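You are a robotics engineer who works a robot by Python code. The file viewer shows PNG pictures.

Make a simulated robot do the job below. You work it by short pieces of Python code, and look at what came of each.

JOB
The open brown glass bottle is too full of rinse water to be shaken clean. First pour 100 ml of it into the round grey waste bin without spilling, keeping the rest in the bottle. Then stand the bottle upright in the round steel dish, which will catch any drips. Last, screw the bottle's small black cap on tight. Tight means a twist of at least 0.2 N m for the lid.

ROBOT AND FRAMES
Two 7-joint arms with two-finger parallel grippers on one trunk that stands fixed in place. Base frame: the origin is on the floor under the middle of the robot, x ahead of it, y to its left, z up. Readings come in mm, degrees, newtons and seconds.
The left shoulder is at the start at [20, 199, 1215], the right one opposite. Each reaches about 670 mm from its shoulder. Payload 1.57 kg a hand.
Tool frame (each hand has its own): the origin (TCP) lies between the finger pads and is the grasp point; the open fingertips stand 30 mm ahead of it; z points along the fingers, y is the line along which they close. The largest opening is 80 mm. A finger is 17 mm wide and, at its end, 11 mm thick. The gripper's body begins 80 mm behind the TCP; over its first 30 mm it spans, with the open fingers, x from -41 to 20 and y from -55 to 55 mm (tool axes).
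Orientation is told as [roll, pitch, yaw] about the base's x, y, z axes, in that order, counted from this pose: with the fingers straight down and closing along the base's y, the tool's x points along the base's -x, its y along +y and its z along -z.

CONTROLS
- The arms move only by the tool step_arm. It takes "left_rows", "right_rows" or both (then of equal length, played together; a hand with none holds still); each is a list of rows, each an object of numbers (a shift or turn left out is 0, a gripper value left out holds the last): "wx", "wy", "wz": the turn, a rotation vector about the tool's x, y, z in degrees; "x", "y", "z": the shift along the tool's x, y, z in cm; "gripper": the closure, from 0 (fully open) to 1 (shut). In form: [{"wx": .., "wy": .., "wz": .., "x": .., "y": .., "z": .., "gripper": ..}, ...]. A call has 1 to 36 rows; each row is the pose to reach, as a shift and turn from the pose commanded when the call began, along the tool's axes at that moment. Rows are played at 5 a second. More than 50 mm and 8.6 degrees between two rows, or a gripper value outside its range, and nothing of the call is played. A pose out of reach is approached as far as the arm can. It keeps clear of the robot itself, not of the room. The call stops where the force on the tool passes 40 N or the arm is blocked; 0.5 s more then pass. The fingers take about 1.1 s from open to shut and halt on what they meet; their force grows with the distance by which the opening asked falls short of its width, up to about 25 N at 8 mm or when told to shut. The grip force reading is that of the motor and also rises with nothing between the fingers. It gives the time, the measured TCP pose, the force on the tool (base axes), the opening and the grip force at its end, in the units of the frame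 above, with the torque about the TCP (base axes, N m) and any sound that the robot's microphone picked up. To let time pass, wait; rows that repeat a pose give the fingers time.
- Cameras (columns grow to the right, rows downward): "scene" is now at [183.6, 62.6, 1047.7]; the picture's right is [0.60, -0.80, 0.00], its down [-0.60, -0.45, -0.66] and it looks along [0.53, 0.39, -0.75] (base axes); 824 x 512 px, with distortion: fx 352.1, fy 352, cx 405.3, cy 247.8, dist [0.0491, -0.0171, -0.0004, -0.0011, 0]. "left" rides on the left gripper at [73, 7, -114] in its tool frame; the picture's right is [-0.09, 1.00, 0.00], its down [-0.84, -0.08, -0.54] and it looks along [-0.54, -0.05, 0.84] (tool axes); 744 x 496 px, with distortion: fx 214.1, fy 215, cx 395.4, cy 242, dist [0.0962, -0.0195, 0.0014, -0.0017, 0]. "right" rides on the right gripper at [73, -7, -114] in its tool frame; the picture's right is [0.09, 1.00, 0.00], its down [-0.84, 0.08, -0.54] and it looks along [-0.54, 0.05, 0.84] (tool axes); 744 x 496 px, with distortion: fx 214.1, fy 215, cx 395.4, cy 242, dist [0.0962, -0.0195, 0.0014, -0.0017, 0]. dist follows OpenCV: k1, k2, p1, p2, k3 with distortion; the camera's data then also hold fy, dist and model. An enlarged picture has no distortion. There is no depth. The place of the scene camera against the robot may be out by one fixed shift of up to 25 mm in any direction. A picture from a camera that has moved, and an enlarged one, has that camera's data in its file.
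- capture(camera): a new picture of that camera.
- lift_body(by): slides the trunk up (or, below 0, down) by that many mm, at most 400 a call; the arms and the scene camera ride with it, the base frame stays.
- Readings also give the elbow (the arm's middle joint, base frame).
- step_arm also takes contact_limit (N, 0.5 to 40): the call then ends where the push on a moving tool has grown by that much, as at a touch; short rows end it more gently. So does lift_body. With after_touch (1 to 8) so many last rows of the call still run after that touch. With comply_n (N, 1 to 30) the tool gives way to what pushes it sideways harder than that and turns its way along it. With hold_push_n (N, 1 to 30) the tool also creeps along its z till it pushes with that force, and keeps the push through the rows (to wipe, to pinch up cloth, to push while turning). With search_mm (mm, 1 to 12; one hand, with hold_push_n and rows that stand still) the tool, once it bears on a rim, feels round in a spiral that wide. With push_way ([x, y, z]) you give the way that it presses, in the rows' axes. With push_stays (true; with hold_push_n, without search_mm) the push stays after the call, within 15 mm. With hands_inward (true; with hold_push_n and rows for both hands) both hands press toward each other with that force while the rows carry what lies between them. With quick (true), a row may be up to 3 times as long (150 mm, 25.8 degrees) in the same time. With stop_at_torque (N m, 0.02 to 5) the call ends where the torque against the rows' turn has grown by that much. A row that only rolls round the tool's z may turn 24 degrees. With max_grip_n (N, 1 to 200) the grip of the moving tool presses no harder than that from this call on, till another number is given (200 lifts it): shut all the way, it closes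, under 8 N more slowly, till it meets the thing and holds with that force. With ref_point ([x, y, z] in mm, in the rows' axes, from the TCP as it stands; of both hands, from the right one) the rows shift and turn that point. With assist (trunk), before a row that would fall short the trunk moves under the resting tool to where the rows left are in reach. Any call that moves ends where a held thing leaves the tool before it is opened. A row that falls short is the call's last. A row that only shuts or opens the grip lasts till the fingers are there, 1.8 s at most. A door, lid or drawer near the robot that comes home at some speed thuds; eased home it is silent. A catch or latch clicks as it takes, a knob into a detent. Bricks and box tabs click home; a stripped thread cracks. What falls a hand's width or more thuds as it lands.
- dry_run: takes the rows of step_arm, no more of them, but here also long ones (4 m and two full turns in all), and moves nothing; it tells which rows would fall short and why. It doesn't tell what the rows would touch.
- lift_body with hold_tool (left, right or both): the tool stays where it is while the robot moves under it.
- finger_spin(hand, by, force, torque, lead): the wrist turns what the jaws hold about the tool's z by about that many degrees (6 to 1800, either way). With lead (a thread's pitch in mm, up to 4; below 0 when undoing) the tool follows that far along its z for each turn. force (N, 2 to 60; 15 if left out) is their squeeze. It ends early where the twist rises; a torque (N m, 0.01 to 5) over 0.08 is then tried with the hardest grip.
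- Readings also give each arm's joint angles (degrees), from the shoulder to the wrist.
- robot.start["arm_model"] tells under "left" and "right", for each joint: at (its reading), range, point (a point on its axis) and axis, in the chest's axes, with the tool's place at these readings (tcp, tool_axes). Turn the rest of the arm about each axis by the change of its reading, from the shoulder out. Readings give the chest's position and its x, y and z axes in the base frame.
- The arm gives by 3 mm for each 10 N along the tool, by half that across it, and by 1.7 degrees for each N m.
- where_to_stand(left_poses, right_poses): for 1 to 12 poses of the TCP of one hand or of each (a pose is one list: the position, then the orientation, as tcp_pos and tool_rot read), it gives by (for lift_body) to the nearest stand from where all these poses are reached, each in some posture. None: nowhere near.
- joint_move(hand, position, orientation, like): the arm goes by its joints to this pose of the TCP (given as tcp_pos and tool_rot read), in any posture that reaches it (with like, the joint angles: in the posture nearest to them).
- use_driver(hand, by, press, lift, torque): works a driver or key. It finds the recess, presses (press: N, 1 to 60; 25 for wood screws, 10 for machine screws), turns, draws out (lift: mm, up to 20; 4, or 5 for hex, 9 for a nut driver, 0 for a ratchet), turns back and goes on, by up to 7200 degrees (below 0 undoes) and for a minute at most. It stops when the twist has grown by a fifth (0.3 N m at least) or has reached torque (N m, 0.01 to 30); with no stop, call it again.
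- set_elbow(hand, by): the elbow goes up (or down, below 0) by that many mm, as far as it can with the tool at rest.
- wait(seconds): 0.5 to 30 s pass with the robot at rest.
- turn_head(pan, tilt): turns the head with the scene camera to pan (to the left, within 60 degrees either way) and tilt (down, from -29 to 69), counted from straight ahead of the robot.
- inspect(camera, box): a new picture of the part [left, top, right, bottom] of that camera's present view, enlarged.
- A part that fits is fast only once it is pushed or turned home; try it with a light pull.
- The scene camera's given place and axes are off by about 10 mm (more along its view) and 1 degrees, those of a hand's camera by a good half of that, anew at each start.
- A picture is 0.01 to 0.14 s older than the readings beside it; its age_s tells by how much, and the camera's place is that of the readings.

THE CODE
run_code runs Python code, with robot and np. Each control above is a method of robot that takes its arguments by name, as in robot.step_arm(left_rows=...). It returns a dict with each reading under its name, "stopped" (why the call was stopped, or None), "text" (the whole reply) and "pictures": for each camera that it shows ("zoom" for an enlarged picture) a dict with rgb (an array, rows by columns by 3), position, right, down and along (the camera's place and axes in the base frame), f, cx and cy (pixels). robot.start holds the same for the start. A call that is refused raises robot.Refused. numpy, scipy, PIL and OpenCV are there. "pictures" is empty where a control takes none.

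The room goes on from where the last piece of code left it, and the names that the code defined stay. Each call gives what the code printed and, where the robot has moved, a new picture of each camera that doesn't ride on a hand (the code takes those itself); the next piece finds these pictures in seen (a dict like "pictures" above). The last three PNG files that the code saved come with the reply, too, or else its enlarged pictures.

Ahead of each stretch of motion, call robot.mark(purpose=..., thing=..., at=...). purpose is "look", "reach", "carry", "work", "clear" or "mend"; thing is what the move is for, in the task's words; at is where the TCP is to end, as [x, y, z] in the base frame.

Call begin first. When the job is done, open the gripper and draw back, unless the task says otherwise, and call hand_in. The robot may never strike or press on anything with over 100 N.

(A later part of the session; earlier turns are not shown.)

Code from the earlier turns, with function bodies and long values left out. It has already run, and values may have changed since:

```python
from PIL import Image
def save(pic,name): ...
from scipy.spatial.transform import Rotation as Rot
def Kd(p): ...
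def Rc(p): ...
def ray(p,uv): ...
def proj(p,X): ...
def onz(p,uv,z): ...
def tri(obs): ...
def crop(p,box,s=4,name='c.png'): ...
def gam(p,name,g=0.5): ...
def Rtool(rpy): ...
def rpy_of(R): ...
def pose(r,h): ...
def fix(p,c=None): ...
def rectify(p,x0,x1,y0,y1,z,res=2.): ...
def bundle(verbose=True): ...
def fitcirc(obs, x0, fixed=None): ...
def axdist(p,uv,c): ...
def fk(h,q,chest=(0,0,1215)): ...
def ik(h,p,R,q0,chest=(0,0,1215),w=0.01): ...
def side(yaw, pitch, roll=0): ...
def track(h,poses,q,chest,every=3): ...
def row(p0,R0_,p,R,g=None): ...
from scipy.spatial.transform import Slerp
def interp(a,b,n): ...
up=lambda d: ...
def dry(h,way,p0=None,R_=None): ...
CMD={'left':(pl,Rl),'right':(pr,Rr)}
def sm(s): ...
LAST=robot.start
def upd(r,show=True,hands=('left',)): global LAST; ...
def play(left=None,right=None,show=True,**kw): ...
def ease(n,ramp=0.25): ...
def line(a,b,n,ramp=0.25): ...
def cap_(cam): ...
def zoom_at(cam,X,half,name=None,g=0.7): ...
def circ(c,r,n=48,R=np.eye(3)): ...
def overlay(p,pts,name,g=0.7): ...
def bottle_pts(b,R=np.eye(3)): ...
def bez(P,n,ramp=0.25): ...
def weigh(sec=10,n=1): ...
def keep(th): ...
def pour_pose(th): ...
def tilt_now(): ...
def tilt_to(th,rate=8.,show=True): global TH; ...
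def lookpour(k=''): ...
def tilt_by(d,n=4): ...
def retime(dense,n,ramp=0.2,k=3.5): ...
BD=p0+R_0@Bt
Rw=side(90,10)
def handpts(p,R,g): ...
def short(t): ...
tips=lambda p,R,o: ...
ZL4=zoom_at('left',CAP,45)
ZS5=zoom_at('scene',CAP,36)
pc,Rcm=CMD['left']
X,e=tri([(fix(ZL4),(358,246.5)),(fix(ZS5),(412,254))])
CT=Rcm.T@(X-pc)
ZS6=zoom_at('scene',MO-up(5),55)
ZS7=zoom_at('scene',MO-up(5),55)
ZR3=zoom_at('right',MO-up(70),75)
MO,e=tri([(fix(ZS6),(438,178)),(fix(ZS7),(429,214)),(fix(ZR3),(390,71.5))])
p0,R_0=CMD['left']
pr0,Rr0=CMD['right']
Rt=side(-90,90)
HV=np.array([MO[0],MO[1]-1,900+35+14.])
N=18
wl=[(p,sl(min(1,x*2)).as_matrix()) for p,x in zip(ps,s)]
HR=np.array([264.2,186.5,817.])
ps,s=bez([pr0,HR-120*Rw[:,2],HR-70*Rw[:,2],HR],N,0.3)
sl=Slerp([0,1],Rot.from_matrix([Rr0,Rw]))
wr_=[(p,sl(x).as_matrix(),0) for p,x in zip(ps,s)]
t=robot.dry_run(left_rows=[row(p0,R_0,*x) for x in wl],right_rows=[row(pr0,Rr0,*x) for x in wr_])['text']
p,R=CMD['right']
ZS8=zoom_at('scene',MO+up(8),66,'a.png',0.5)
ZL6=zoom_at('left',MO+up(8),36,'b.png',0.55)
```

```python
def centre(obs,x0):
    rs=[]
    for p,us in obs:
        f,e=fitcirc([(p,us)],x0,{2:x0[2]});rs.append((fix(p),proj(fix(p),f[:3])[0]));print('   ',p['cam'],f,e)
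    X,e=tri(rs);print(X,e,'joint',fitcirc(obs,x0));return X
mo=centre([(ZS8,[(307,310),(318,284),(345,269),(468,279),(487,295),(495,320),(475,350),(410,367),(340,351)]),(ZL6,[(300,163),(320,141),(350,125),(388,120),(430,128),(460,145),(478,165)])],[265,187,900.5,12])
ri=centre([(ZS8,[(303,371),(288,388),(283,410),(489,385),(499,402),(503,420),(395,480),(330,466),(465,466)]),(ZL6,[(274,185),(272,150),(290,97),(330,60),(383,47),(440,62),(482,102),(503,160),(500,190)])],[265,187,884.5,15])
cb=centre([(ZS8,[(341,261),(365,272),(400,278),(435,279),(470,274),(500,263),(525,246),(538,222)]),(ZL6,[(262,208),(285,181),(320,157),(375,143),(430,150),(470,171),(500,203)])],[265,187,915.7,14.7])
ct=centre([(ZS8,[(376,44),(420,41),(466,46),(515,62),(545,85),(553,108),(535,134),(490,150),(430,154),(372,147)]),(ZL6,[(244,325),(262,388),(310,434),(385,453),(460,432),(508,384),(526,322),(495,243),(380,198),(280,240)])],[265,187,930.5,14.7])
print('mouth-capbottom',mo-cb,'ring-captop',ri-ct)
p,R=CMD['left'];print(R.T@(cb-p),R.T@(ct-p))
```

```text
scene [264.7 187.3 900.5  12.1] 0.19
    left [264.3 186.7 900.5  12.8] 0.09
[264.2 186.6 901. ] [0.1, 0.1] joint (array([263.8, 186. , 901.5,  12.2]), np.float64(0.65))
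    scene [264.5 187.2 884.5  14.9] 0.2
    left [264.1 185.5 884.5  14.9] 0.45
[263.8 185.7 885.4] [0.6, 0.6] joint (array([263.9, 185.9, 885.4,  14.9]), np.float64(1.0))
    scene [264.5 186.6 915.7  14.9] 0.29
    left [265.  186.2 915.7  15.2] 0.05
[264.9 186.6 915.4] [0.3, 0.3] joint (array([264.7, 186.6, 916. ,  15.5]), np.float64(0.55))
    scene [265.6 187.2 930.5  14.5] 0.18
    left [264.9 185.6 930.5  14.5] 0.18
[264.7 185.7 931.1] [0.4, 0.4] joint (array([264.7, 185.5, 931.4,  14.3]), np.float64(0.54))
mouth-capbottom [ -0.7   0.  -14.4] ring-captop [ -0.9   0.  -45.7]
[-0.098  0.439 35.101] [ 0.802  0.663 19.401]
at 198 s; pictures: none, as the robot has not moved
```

```python
p0,R_0=CMD['left'];XY=p0[:2]+[-0.7,0.2]
robot.mark(purpose='carry',thing='small black cap',at=[round(XY[0]),round(XY[1]),925])
w=[(np.array([*XY,p0[2]-d]),Rt) for d in (4,8,11,13,15,17,19,21,22.5,24,25.5,27,28.5,30)]
r=play(w,contact_limit=4.0)
weigh(1);print(LAST['left_tcp_pos'],LAST['right_tcp_pos'])
ZS9=zoom_at('scene',MO+up(0),60,'a.png',0.5)
R6=cap_('right');zz=robot.inspect(camera='right',box=[320,0,560,160])['pictures']['zoom'];zz['cam']='right';gam(zz,'b.png',0.5)
```

```text
t 201.1 stopped stopped in row 12 (left hand): the force on the tool changed by as much as was asked; the commanded pose now lies on the row's line, as far along as the tool got chest [0.1, 0.6, 1164.6] []
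  left [264.3, 187.0, 926.9] [0.1, -0.1, 89.8] F [-0.6, -0.8, 1.4] M [0.08, 0.02, -0.07] w 28.8 24.9 
   q [59.4, 54.2, -62.2, 128.7, 77.7, -102.4, 158.7] elb [159.7, 379.1, 1097.1]
weigh 202.1 [-1.07, 0.05, 0.48] right [0.86, 0.06, 0.41] []
[264.3, 186.9, 926.9] [264.2, 189.1, 818.6]
at 202 s; pictures: scene, a.png, b.png
```

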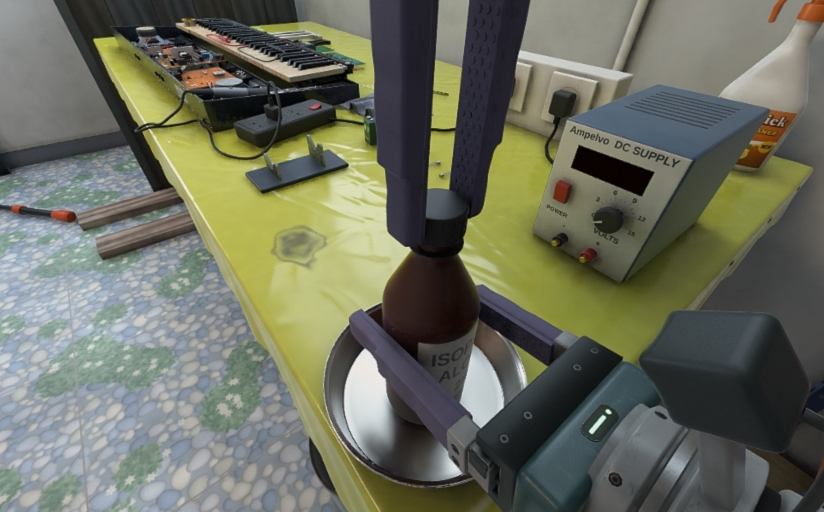

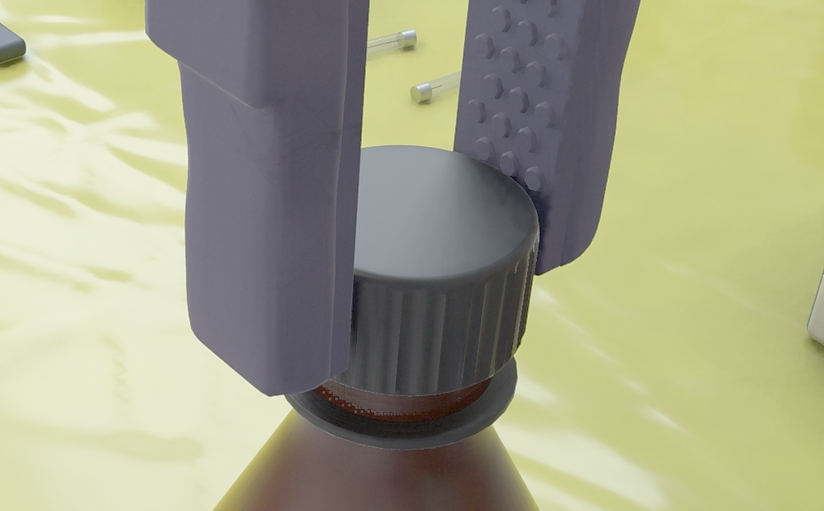

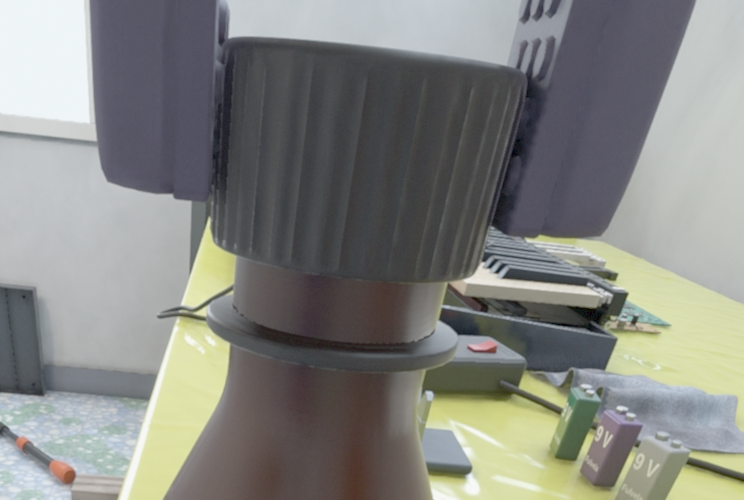

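```python
rows=[dict(wz=float(a)) for a in 315*ease(30,0.08)]
t=robot.dry_run(left_rows=rows)['text'];print(t)
if 'every' in t:
    robot.mark(purpose='work',thing='small black cap',at=[264,187,923])
    r=upd(robot.step_arm(left_rows=rows,hold_push_n=4,stop_at_torque=0.13),hands=('left','right'))
    print(r['text'])
    zoom_at('scene',MO+up(0),60,'a.png',0.5)
    zz=robot.inspect(camera='right',box=[320,0,560,160])['pictures']['zoom'];gam(zz,'b.png',0.5);gam(cap_('right'),'c.png',0.7)
```

```text
every row is in reach
t 207.5 stopped stopped in row 25 (left hand): the torque grew by the amount asked; the commanded pose is now the measured one chest [0.1, 0.6, 1164.6] []
  left [263.5, 185.8, 923.1] [0.1, -0.4, -163.4] F [-1.7, -0.1, 0.3] M [-0.02, 0.03, -0.18] w 28.8 24.6 
   q [66.9, 56.0, -71.8, 128.3, 79.7, -96.8, -93.9] elb [165.0, 382.1, 1114.6]
  right [264.2, 189.3, 818.6] [-1.9, 80.1, -91.7] F [1.2, 0.7, -0.1] M [-0.02, 0.03, 0.22] w 59.3 25.2 
   q [24.4, -2.9, -59.5, 53.0, -60.3, 40.1, -109.6] elb [129.8, -163.8, 955.2]
time_s: 207.5
left_tcp_pos: [263.5, 185.8, 923.1]
left_tool_rot: [0.1, -0.4, -163.4]
left_contact_force: [-1.7, -0.1, 0.3]
left_moment: [-0.02, 0.03, -0.18]
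left_grip_width: 28.8
left_grasp_force: 24.6
left_joint angles: [66.9, 56.0, -71.8, 128.3, 79.7, -96.8, -93.9]
left_elbow: [165.0, 382.1, 1114.6]
right_tcp_pos: [264.2, 189.3, 818.6]
right_tool_rot: [-1.9, 80.1, -91.7]
right_contact_force: [1.2, 0.7, -0.1]
right_moment: [-0.02, 0.03, 0.22]
right_grip_width: 59.3
right_grasp_force: 25.2
right_joint angles: [24.4, -2.9, -59.5, 53.0, -60.3, 40.1, -109.6]
right_elbow: [129.8, -163.8, 955.2]
left joints allow a turn about the tool's z of: [80.0, -270.0]
trunk travel left (down, up): [-540.0, 700.0]
chest position: [0.1, 0.6, 1164.6]
chest axes: [[1.0, 0.0, 0.0], [0.0, 1.0, 0.0], [0.0, 0.0, 1.0]]
head pan, tilt: [52.1, 40.0]
stopped in row 25 (left hand): the torque grew by the amount asked; the commanded pose is now the measured one
at 208 s; pictures: scene, a.png, b.png, c.png
```

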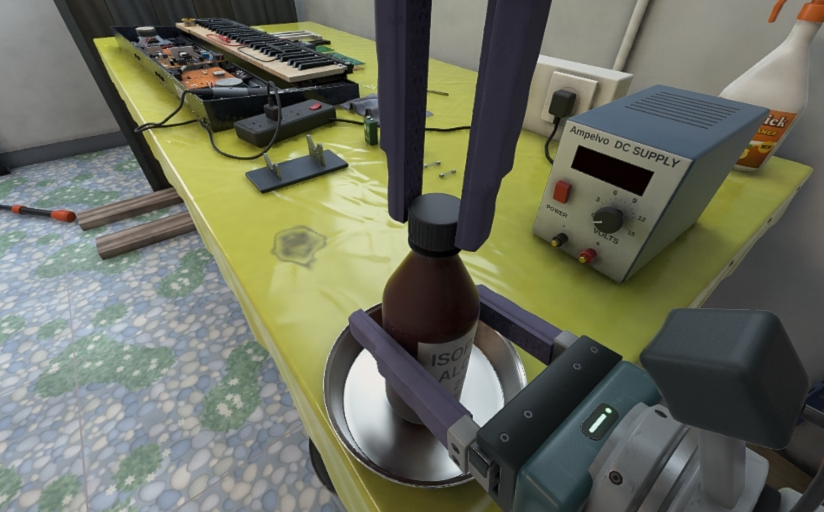

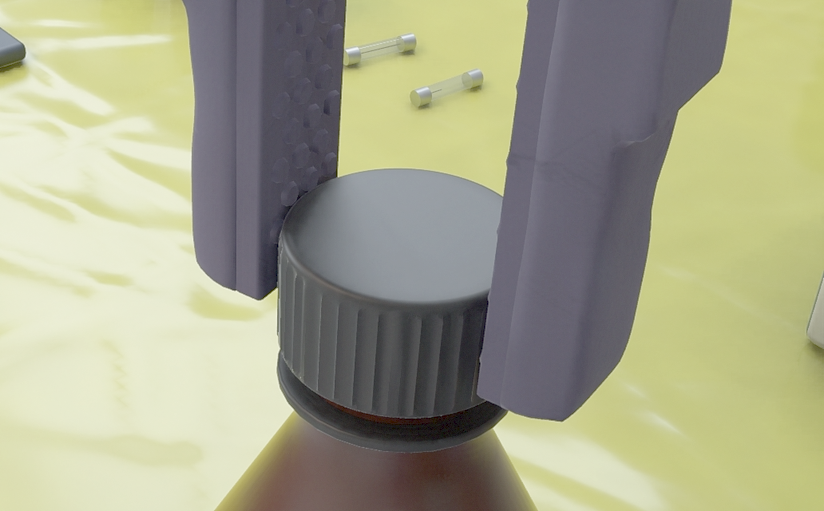

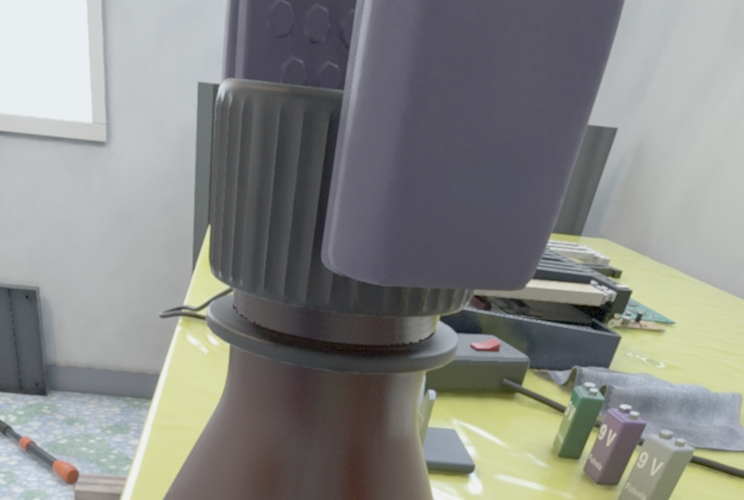

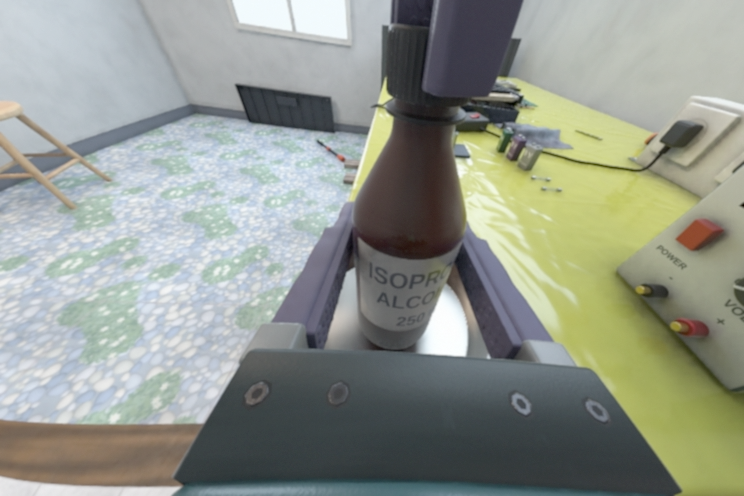

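```python
def twist(a,n=4):
    r=upd(robot.step_arm(left_rows=[dict(wz=float(a*s)) for s in ease(n,0.3)]+[dict(wz=float(a))]),hands=('left','right'))
    print([l for l in r['text'].split('\n') if ':' not in l or 'mean' in l or 'mic' in l]);return r
twist(6)
ZS10=zoom_at('scene',MO+up(0),60,'a.png',0.5);gam(cap_('right'),'c.png',0.7)
```

```text
t 208.7 stopped None chest [-0.0, 0.6, 1164.7] []
  left [263.6, 186.0, 923.0] [0.2, -0.2, -169.1] F [-0.4, -0.8, -0.8] M [0.05, -0.02, 0.31] w 28.8 25.2 
   q [67.1, 56.0, -72.0, 128.4, 79.5, -96.7, -99.4] elb [167.9, 382.5, 1115.5]
  right [264.9, 188.0, 817.5] [-0.9, 80.1, -91.8] F [0.3, 0.3, 1.5] M [0.03, 0.01, -0.25] w 59.3 25.6 
   q [23.7, -2.6, -59.4, 53.9, -60.4, 38.9, -109.7] elb [130.8, -162.2, 950.7]
[]
at 209 s; pictures: scene, a.png, c.png
```

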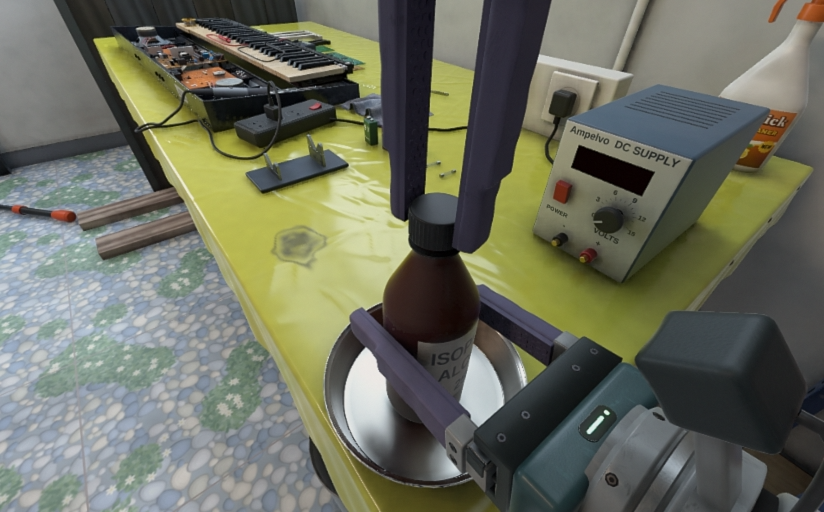

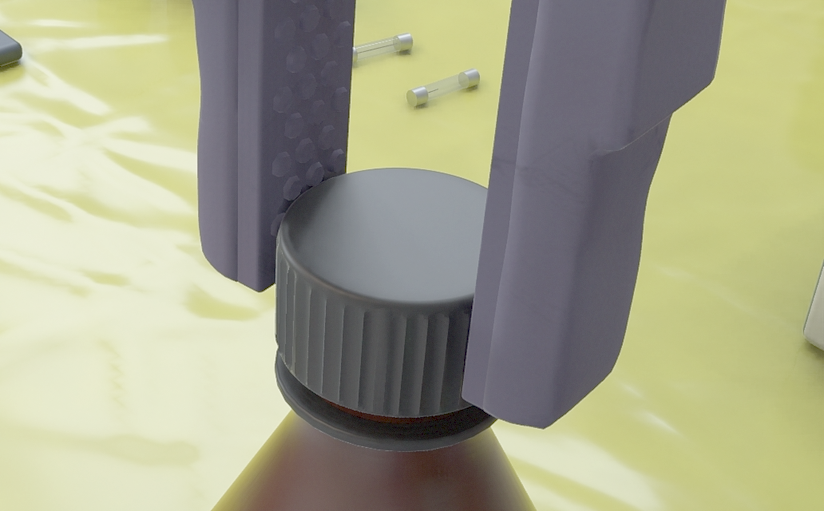

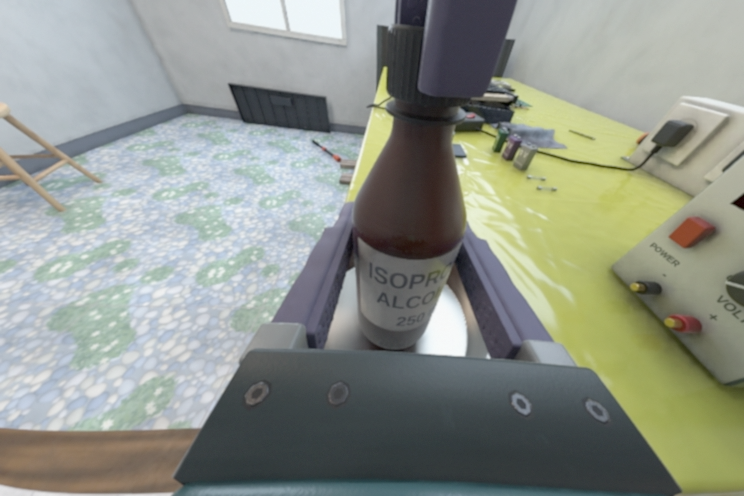

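```python
twist(2.5,3)
for i in range(2):
    r=upd(robot.wait(seconds=0.5),False);print(r['left_moment'],r['right_moment'],r['left_mean force'],r['right_mean force'])
ZS11=zoom_at('scene',MO+up(0),60,'a.png',0.5)
zz=robot.inspect(camera='right',box=[320,0,560,160])['pictures']['zoom'];gam(zz,'b.png',0.5)
```

```text
t 209.6 stopped None chest [0.1, 0.7, 1164.7] []
  left [263.8, 186.2, 923.0] [0.2, -0.3, -171.6] F [0.8, 0.1, 0.4] M [0.13, -0.08, 0.3] w 28.8 25.1 
   q [67.1, 56.2, -72.0, 128.3, 79.7, -96.5, -102.1] elb [163.4, 382.3, 1111.9]
  right [265.0, 188.1, 817.5] [-1.1, 80.1, -91.9] F [-0.9, -0.9, 2.5] M [-0.04, 0.03, -0.29] w 59.3 24.8 
   q [23.7, -2.6, -59.5, 54.1, -60.5, 38.7, -109.5] elb [127.5, -166.2, 956.1]
[]
[0.1, -0.03, 0.31] [-0.04, -0.05, -0.28] [0.52, 0.12, 0.21] [-1.04, 0.1, 1.82]
[0.16, -0.12, 0.26] [-0.04, 0.0, -0.27] [0.8, -0.2, -0.02] [-1.41, 0.09, 1.56]
at 211 s; pictures: scene, a.png, b.png
```

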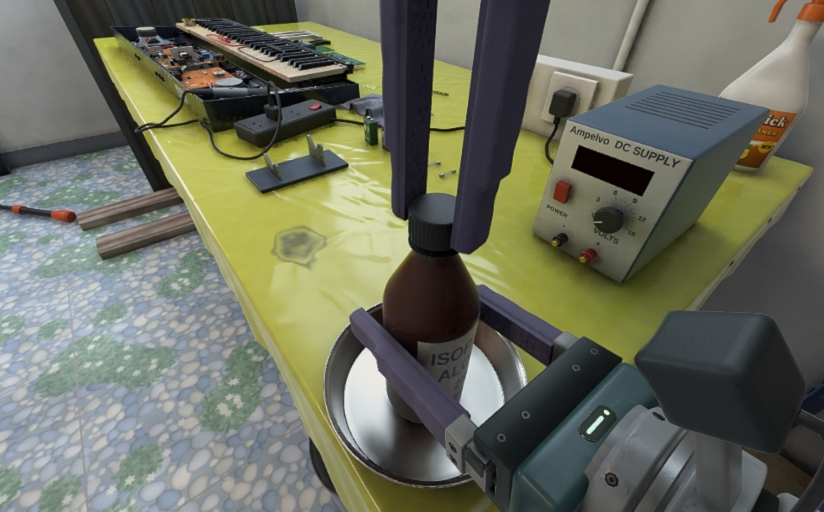

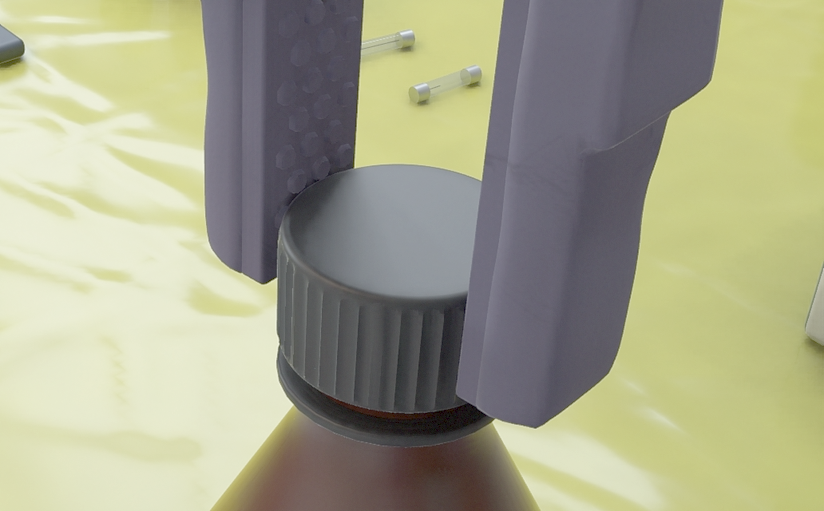

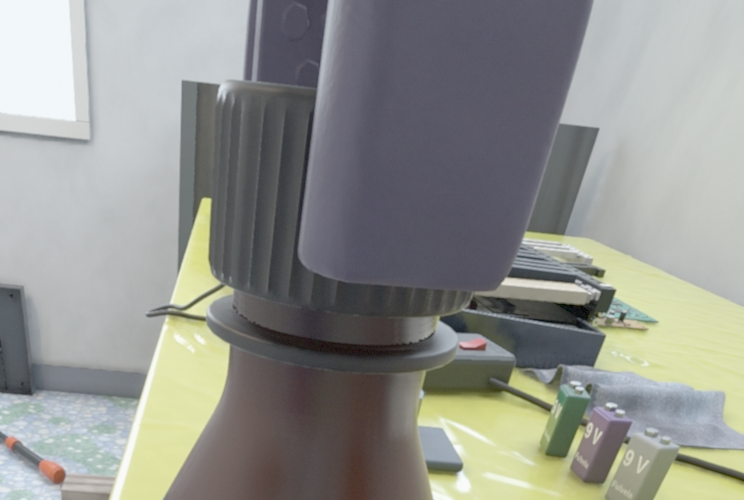

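```python
Ra=cap_('right')
twist(7,5)
r=upd(robot.wait(seconds=0.5),False);print(r['left_moment'],r['right_moment'],r['left_mean force'],r['right_mean force'])
ZS12=zoom_at('scene',MO+up(0),60,'a.png',0.5)
Rb=cap_('right')
im=np.hstack([q['rgb'][0:360,330:500] for q in (R6,Ra,Rb)]);Image.fromarray((255*(im/255.)**0.6).astype(np.uint8)).resize((1020,720),Image.BICUBIC).save('b.png')
```

```text
t 211.8 stopped None chest [0.1, 0.7, 1164.7] []
  left [263.5, 186.0, 922.9] [0.0, -0.3, -178.4] F [1.8, 0.1, 0.0] M [0.17, -0.13, 0.34] w 28.8 25.0 
   q [67.3, 56.1, -72.3, 128.3, 79.6, -96.6, -108.7] elb [165.7, 382.0, 1114.0]
  right [264.9, 187.9, 817.5] [-0.4, 80.2, -91.4] F [-1.8, -0.1, 2.8] M [0.05, -0.13, -0.35] w 59.3 24.9 
   q [23.6, -2.6, -59.3, 54.1, -60.4, 38.7, -109.8] elb [129.2, -166.3, 950.6]
[]
[0.2, -0.13, 0.32] [0.04, -0.06, -0.35] [1.57, 0.96, -0.25] [-1.89, -0.17, 1.58]
at 212 s; pictures: scene, a.png, b.png
```

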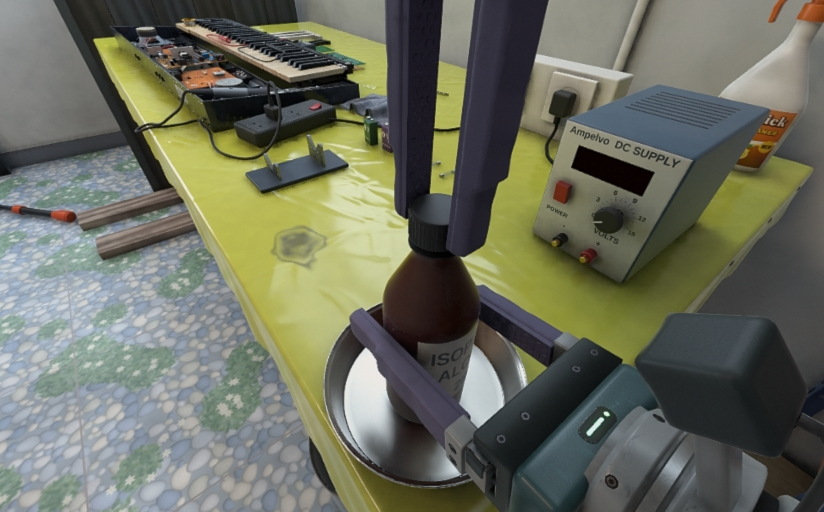

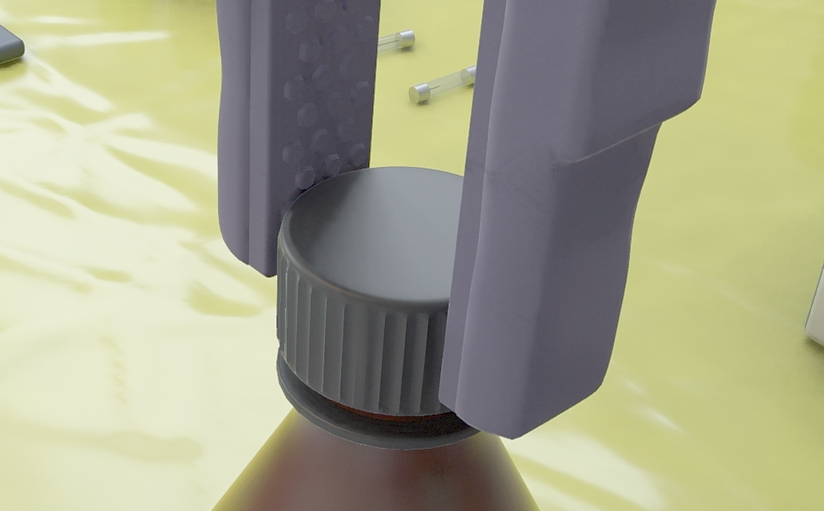

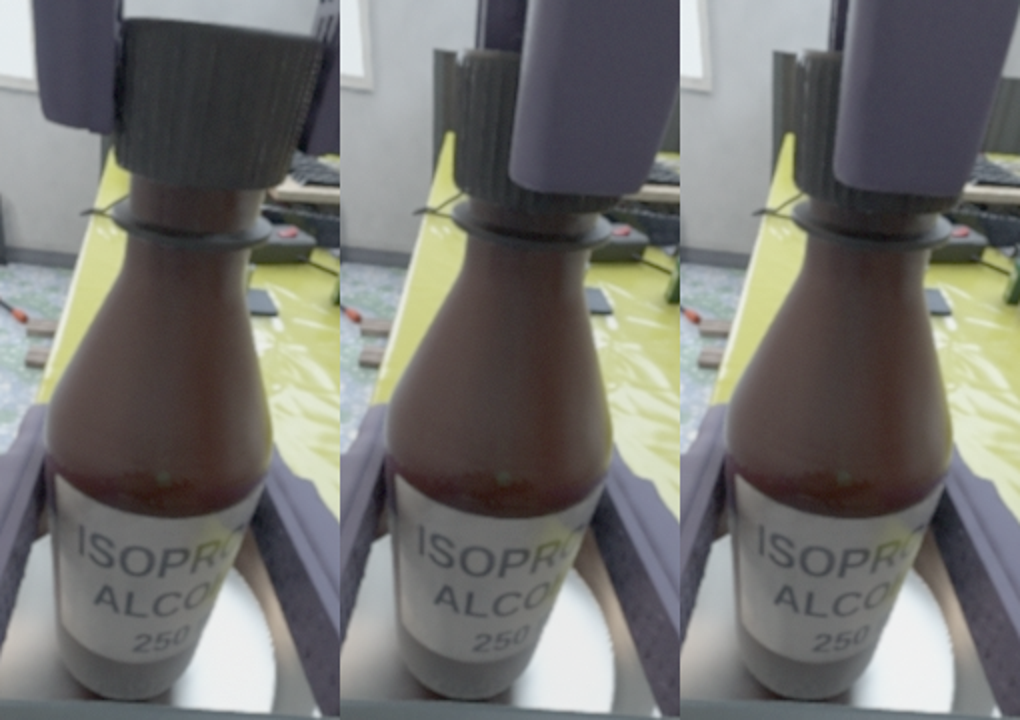

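```python
p0,R_0=CMD['left'];pr0,Rr0=CMD['right']
EL=np.array([290,315,970.]);ER=np.array([268,45,850.])
def back():
    p0,R_0=CMD['left'];pr0,Rr0=CMD['right']
    ps,s=bez([p0,p0+up(38),p0+up(40),p0+[8,30,42],EL],12,0.3);wl=[(p,R_0,0.25) for p in ps]
    ps,s=bez([pr0,pr0-90*Rr0[:,2],ER],12,0.3);wr_=[(p,Rr0,0) for p in ps]
    return wl,wr_
wl,wr_=back();print([(x[0]-p0).round(0).tolist() for x in wl])
t=robot.dry_run(left_rows=[row(p0,R_0,*x) for x in wl],right_rows=[row(pr0,Rr0,*x) for x in wr_])['text'];print(t)
if 'every' in t:
    robot.mark(purpose='clear',thing='small black cap and brown glass bottle',at=EL.tolist())
    upd(robot.step_arm(left_rows=[dict(gripper=0.25),dict(gripper=0.25)],right_rows=[dict(gripper=1),dict(gripper=0)]),hands=('left','right'))
    if LAST['left_grip_width']>50 and LAST['right_grip_width']>75:
        play(*back())
    Pf=cap_('scene');overlay(Pf,bottle_pts(np.array([264.3,186.6,732.3]))+[circ([264,186.4,760.3],74.9)],'a.png')
    zoom_at('right',[264,186,880],50,'b.png',0.55);gam(cap_('right'),'c.png',0.7)
```

```text
[[0.0, 0.0, 3.0], [0.0, 0.0, 11.0], [0.0, 1.0, 24.0], [3.0, 13.0, 37.0], [7.0, 31.0, 41.0], [11.0, 50.0, 43.0], [15.0, 69.0, 44.0], [19.0, 87.0, 45.0], [22.0, 105.0, 46.0], [25.0, 118.0, 47.0], [26.0, 126.0, 47.0], [26.0, 129.0, 47.0]]
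every row is in reach
t 213.9 stopped None chest [0.1, 0.6, 1164.7] []
  left [265.1, 184.9, 923.8] [0.1, -0.3, -178.9] F [-0.2, 0.6, 0.1] M [-0.02, 0.0, -0.01] w 59.6 0.1 
   q [67.3, 56.0, -72.3, 128.5, 79.6, -96.7, -108.9] elb [168.2, 382.8, 1113.4]
  right [264.9, 187.8, 817.6] [-0.5, 80.2, -90.7] F [-0.5, 0.7, 0.1] M [0.02, 0.0, 0.01] w 79.5 0.0 
   q [24.0, -2.8, -59.3, 53.4, -60.3, 39.6, -110.0] elb [129.5, -166.1, 951.2]
t 216.6 stopped None chest [0.1, 0.6, 1164.7] []
  left [289.2, 315.6, 970.0] [0.1, -0.3, -178.9] F [0.0, 0.3, -0.7] M [-0.03, -0.04, 0.01] w 59.6 0.1 
   q [70.3, 76.1, -63.8, 113.8, 88.9, -98.4, -142.4] elb [100.1, 427.1, 1149.2]
  right [268.2, 45.8, 851.5] [-0.4, 80.1, -90.9] F [-0.7, 0.2, 0.2] M [0.0, 0.0, 0.01] w 79.5 0.0 
   q [19.1, 29.0, -54.6, 85.7, -56.5, 44.7, -100.2] elb [108.2, -297.2, 962.3]
at 217 s; pictures: scene, a.png, b.png, c.png
```

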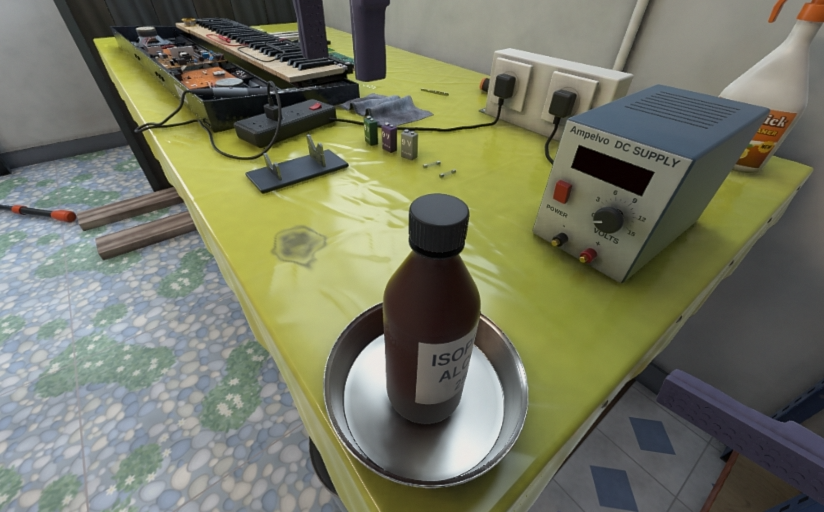

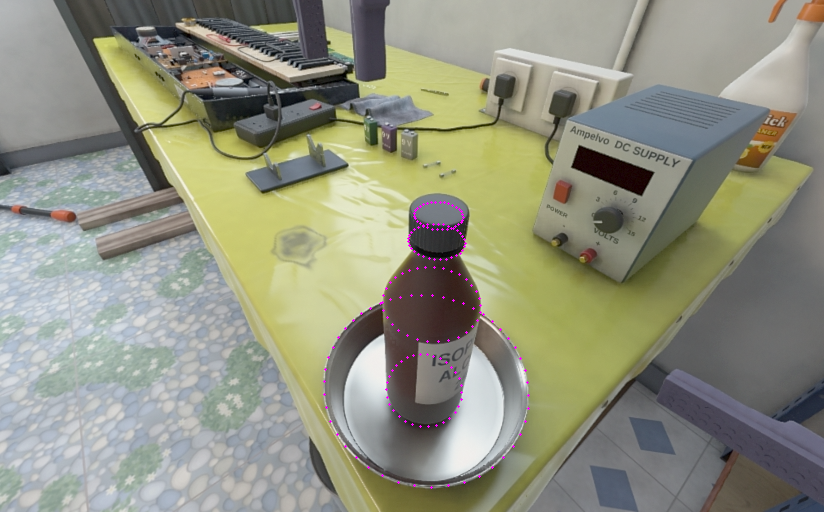

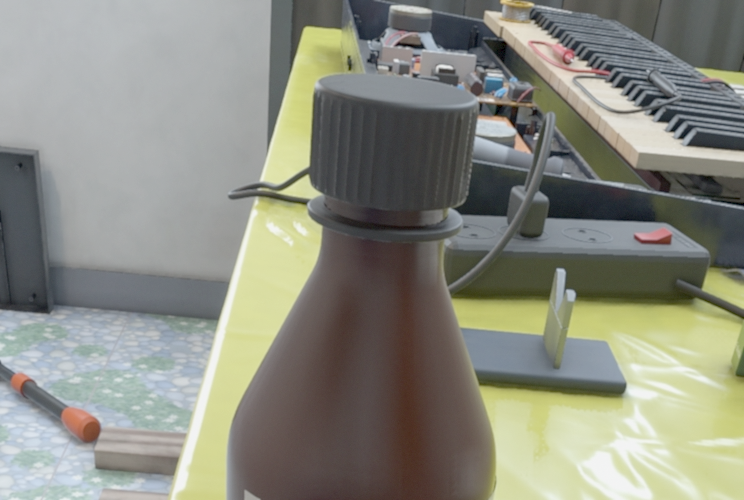

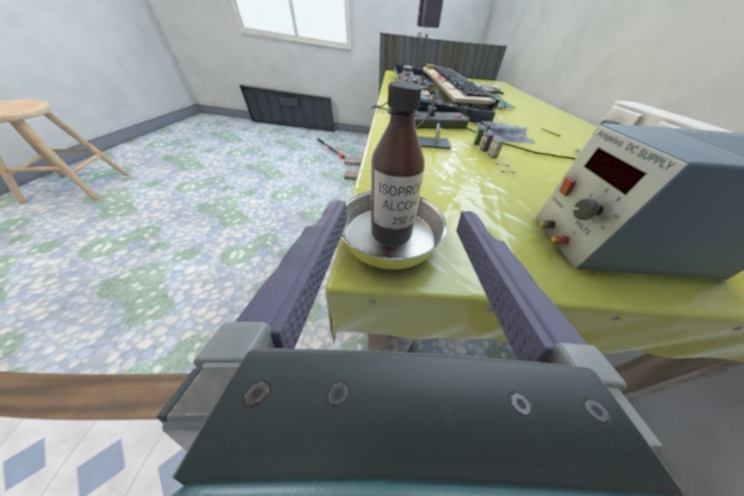

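Request:
hand_in()

```text
Handed in.
```

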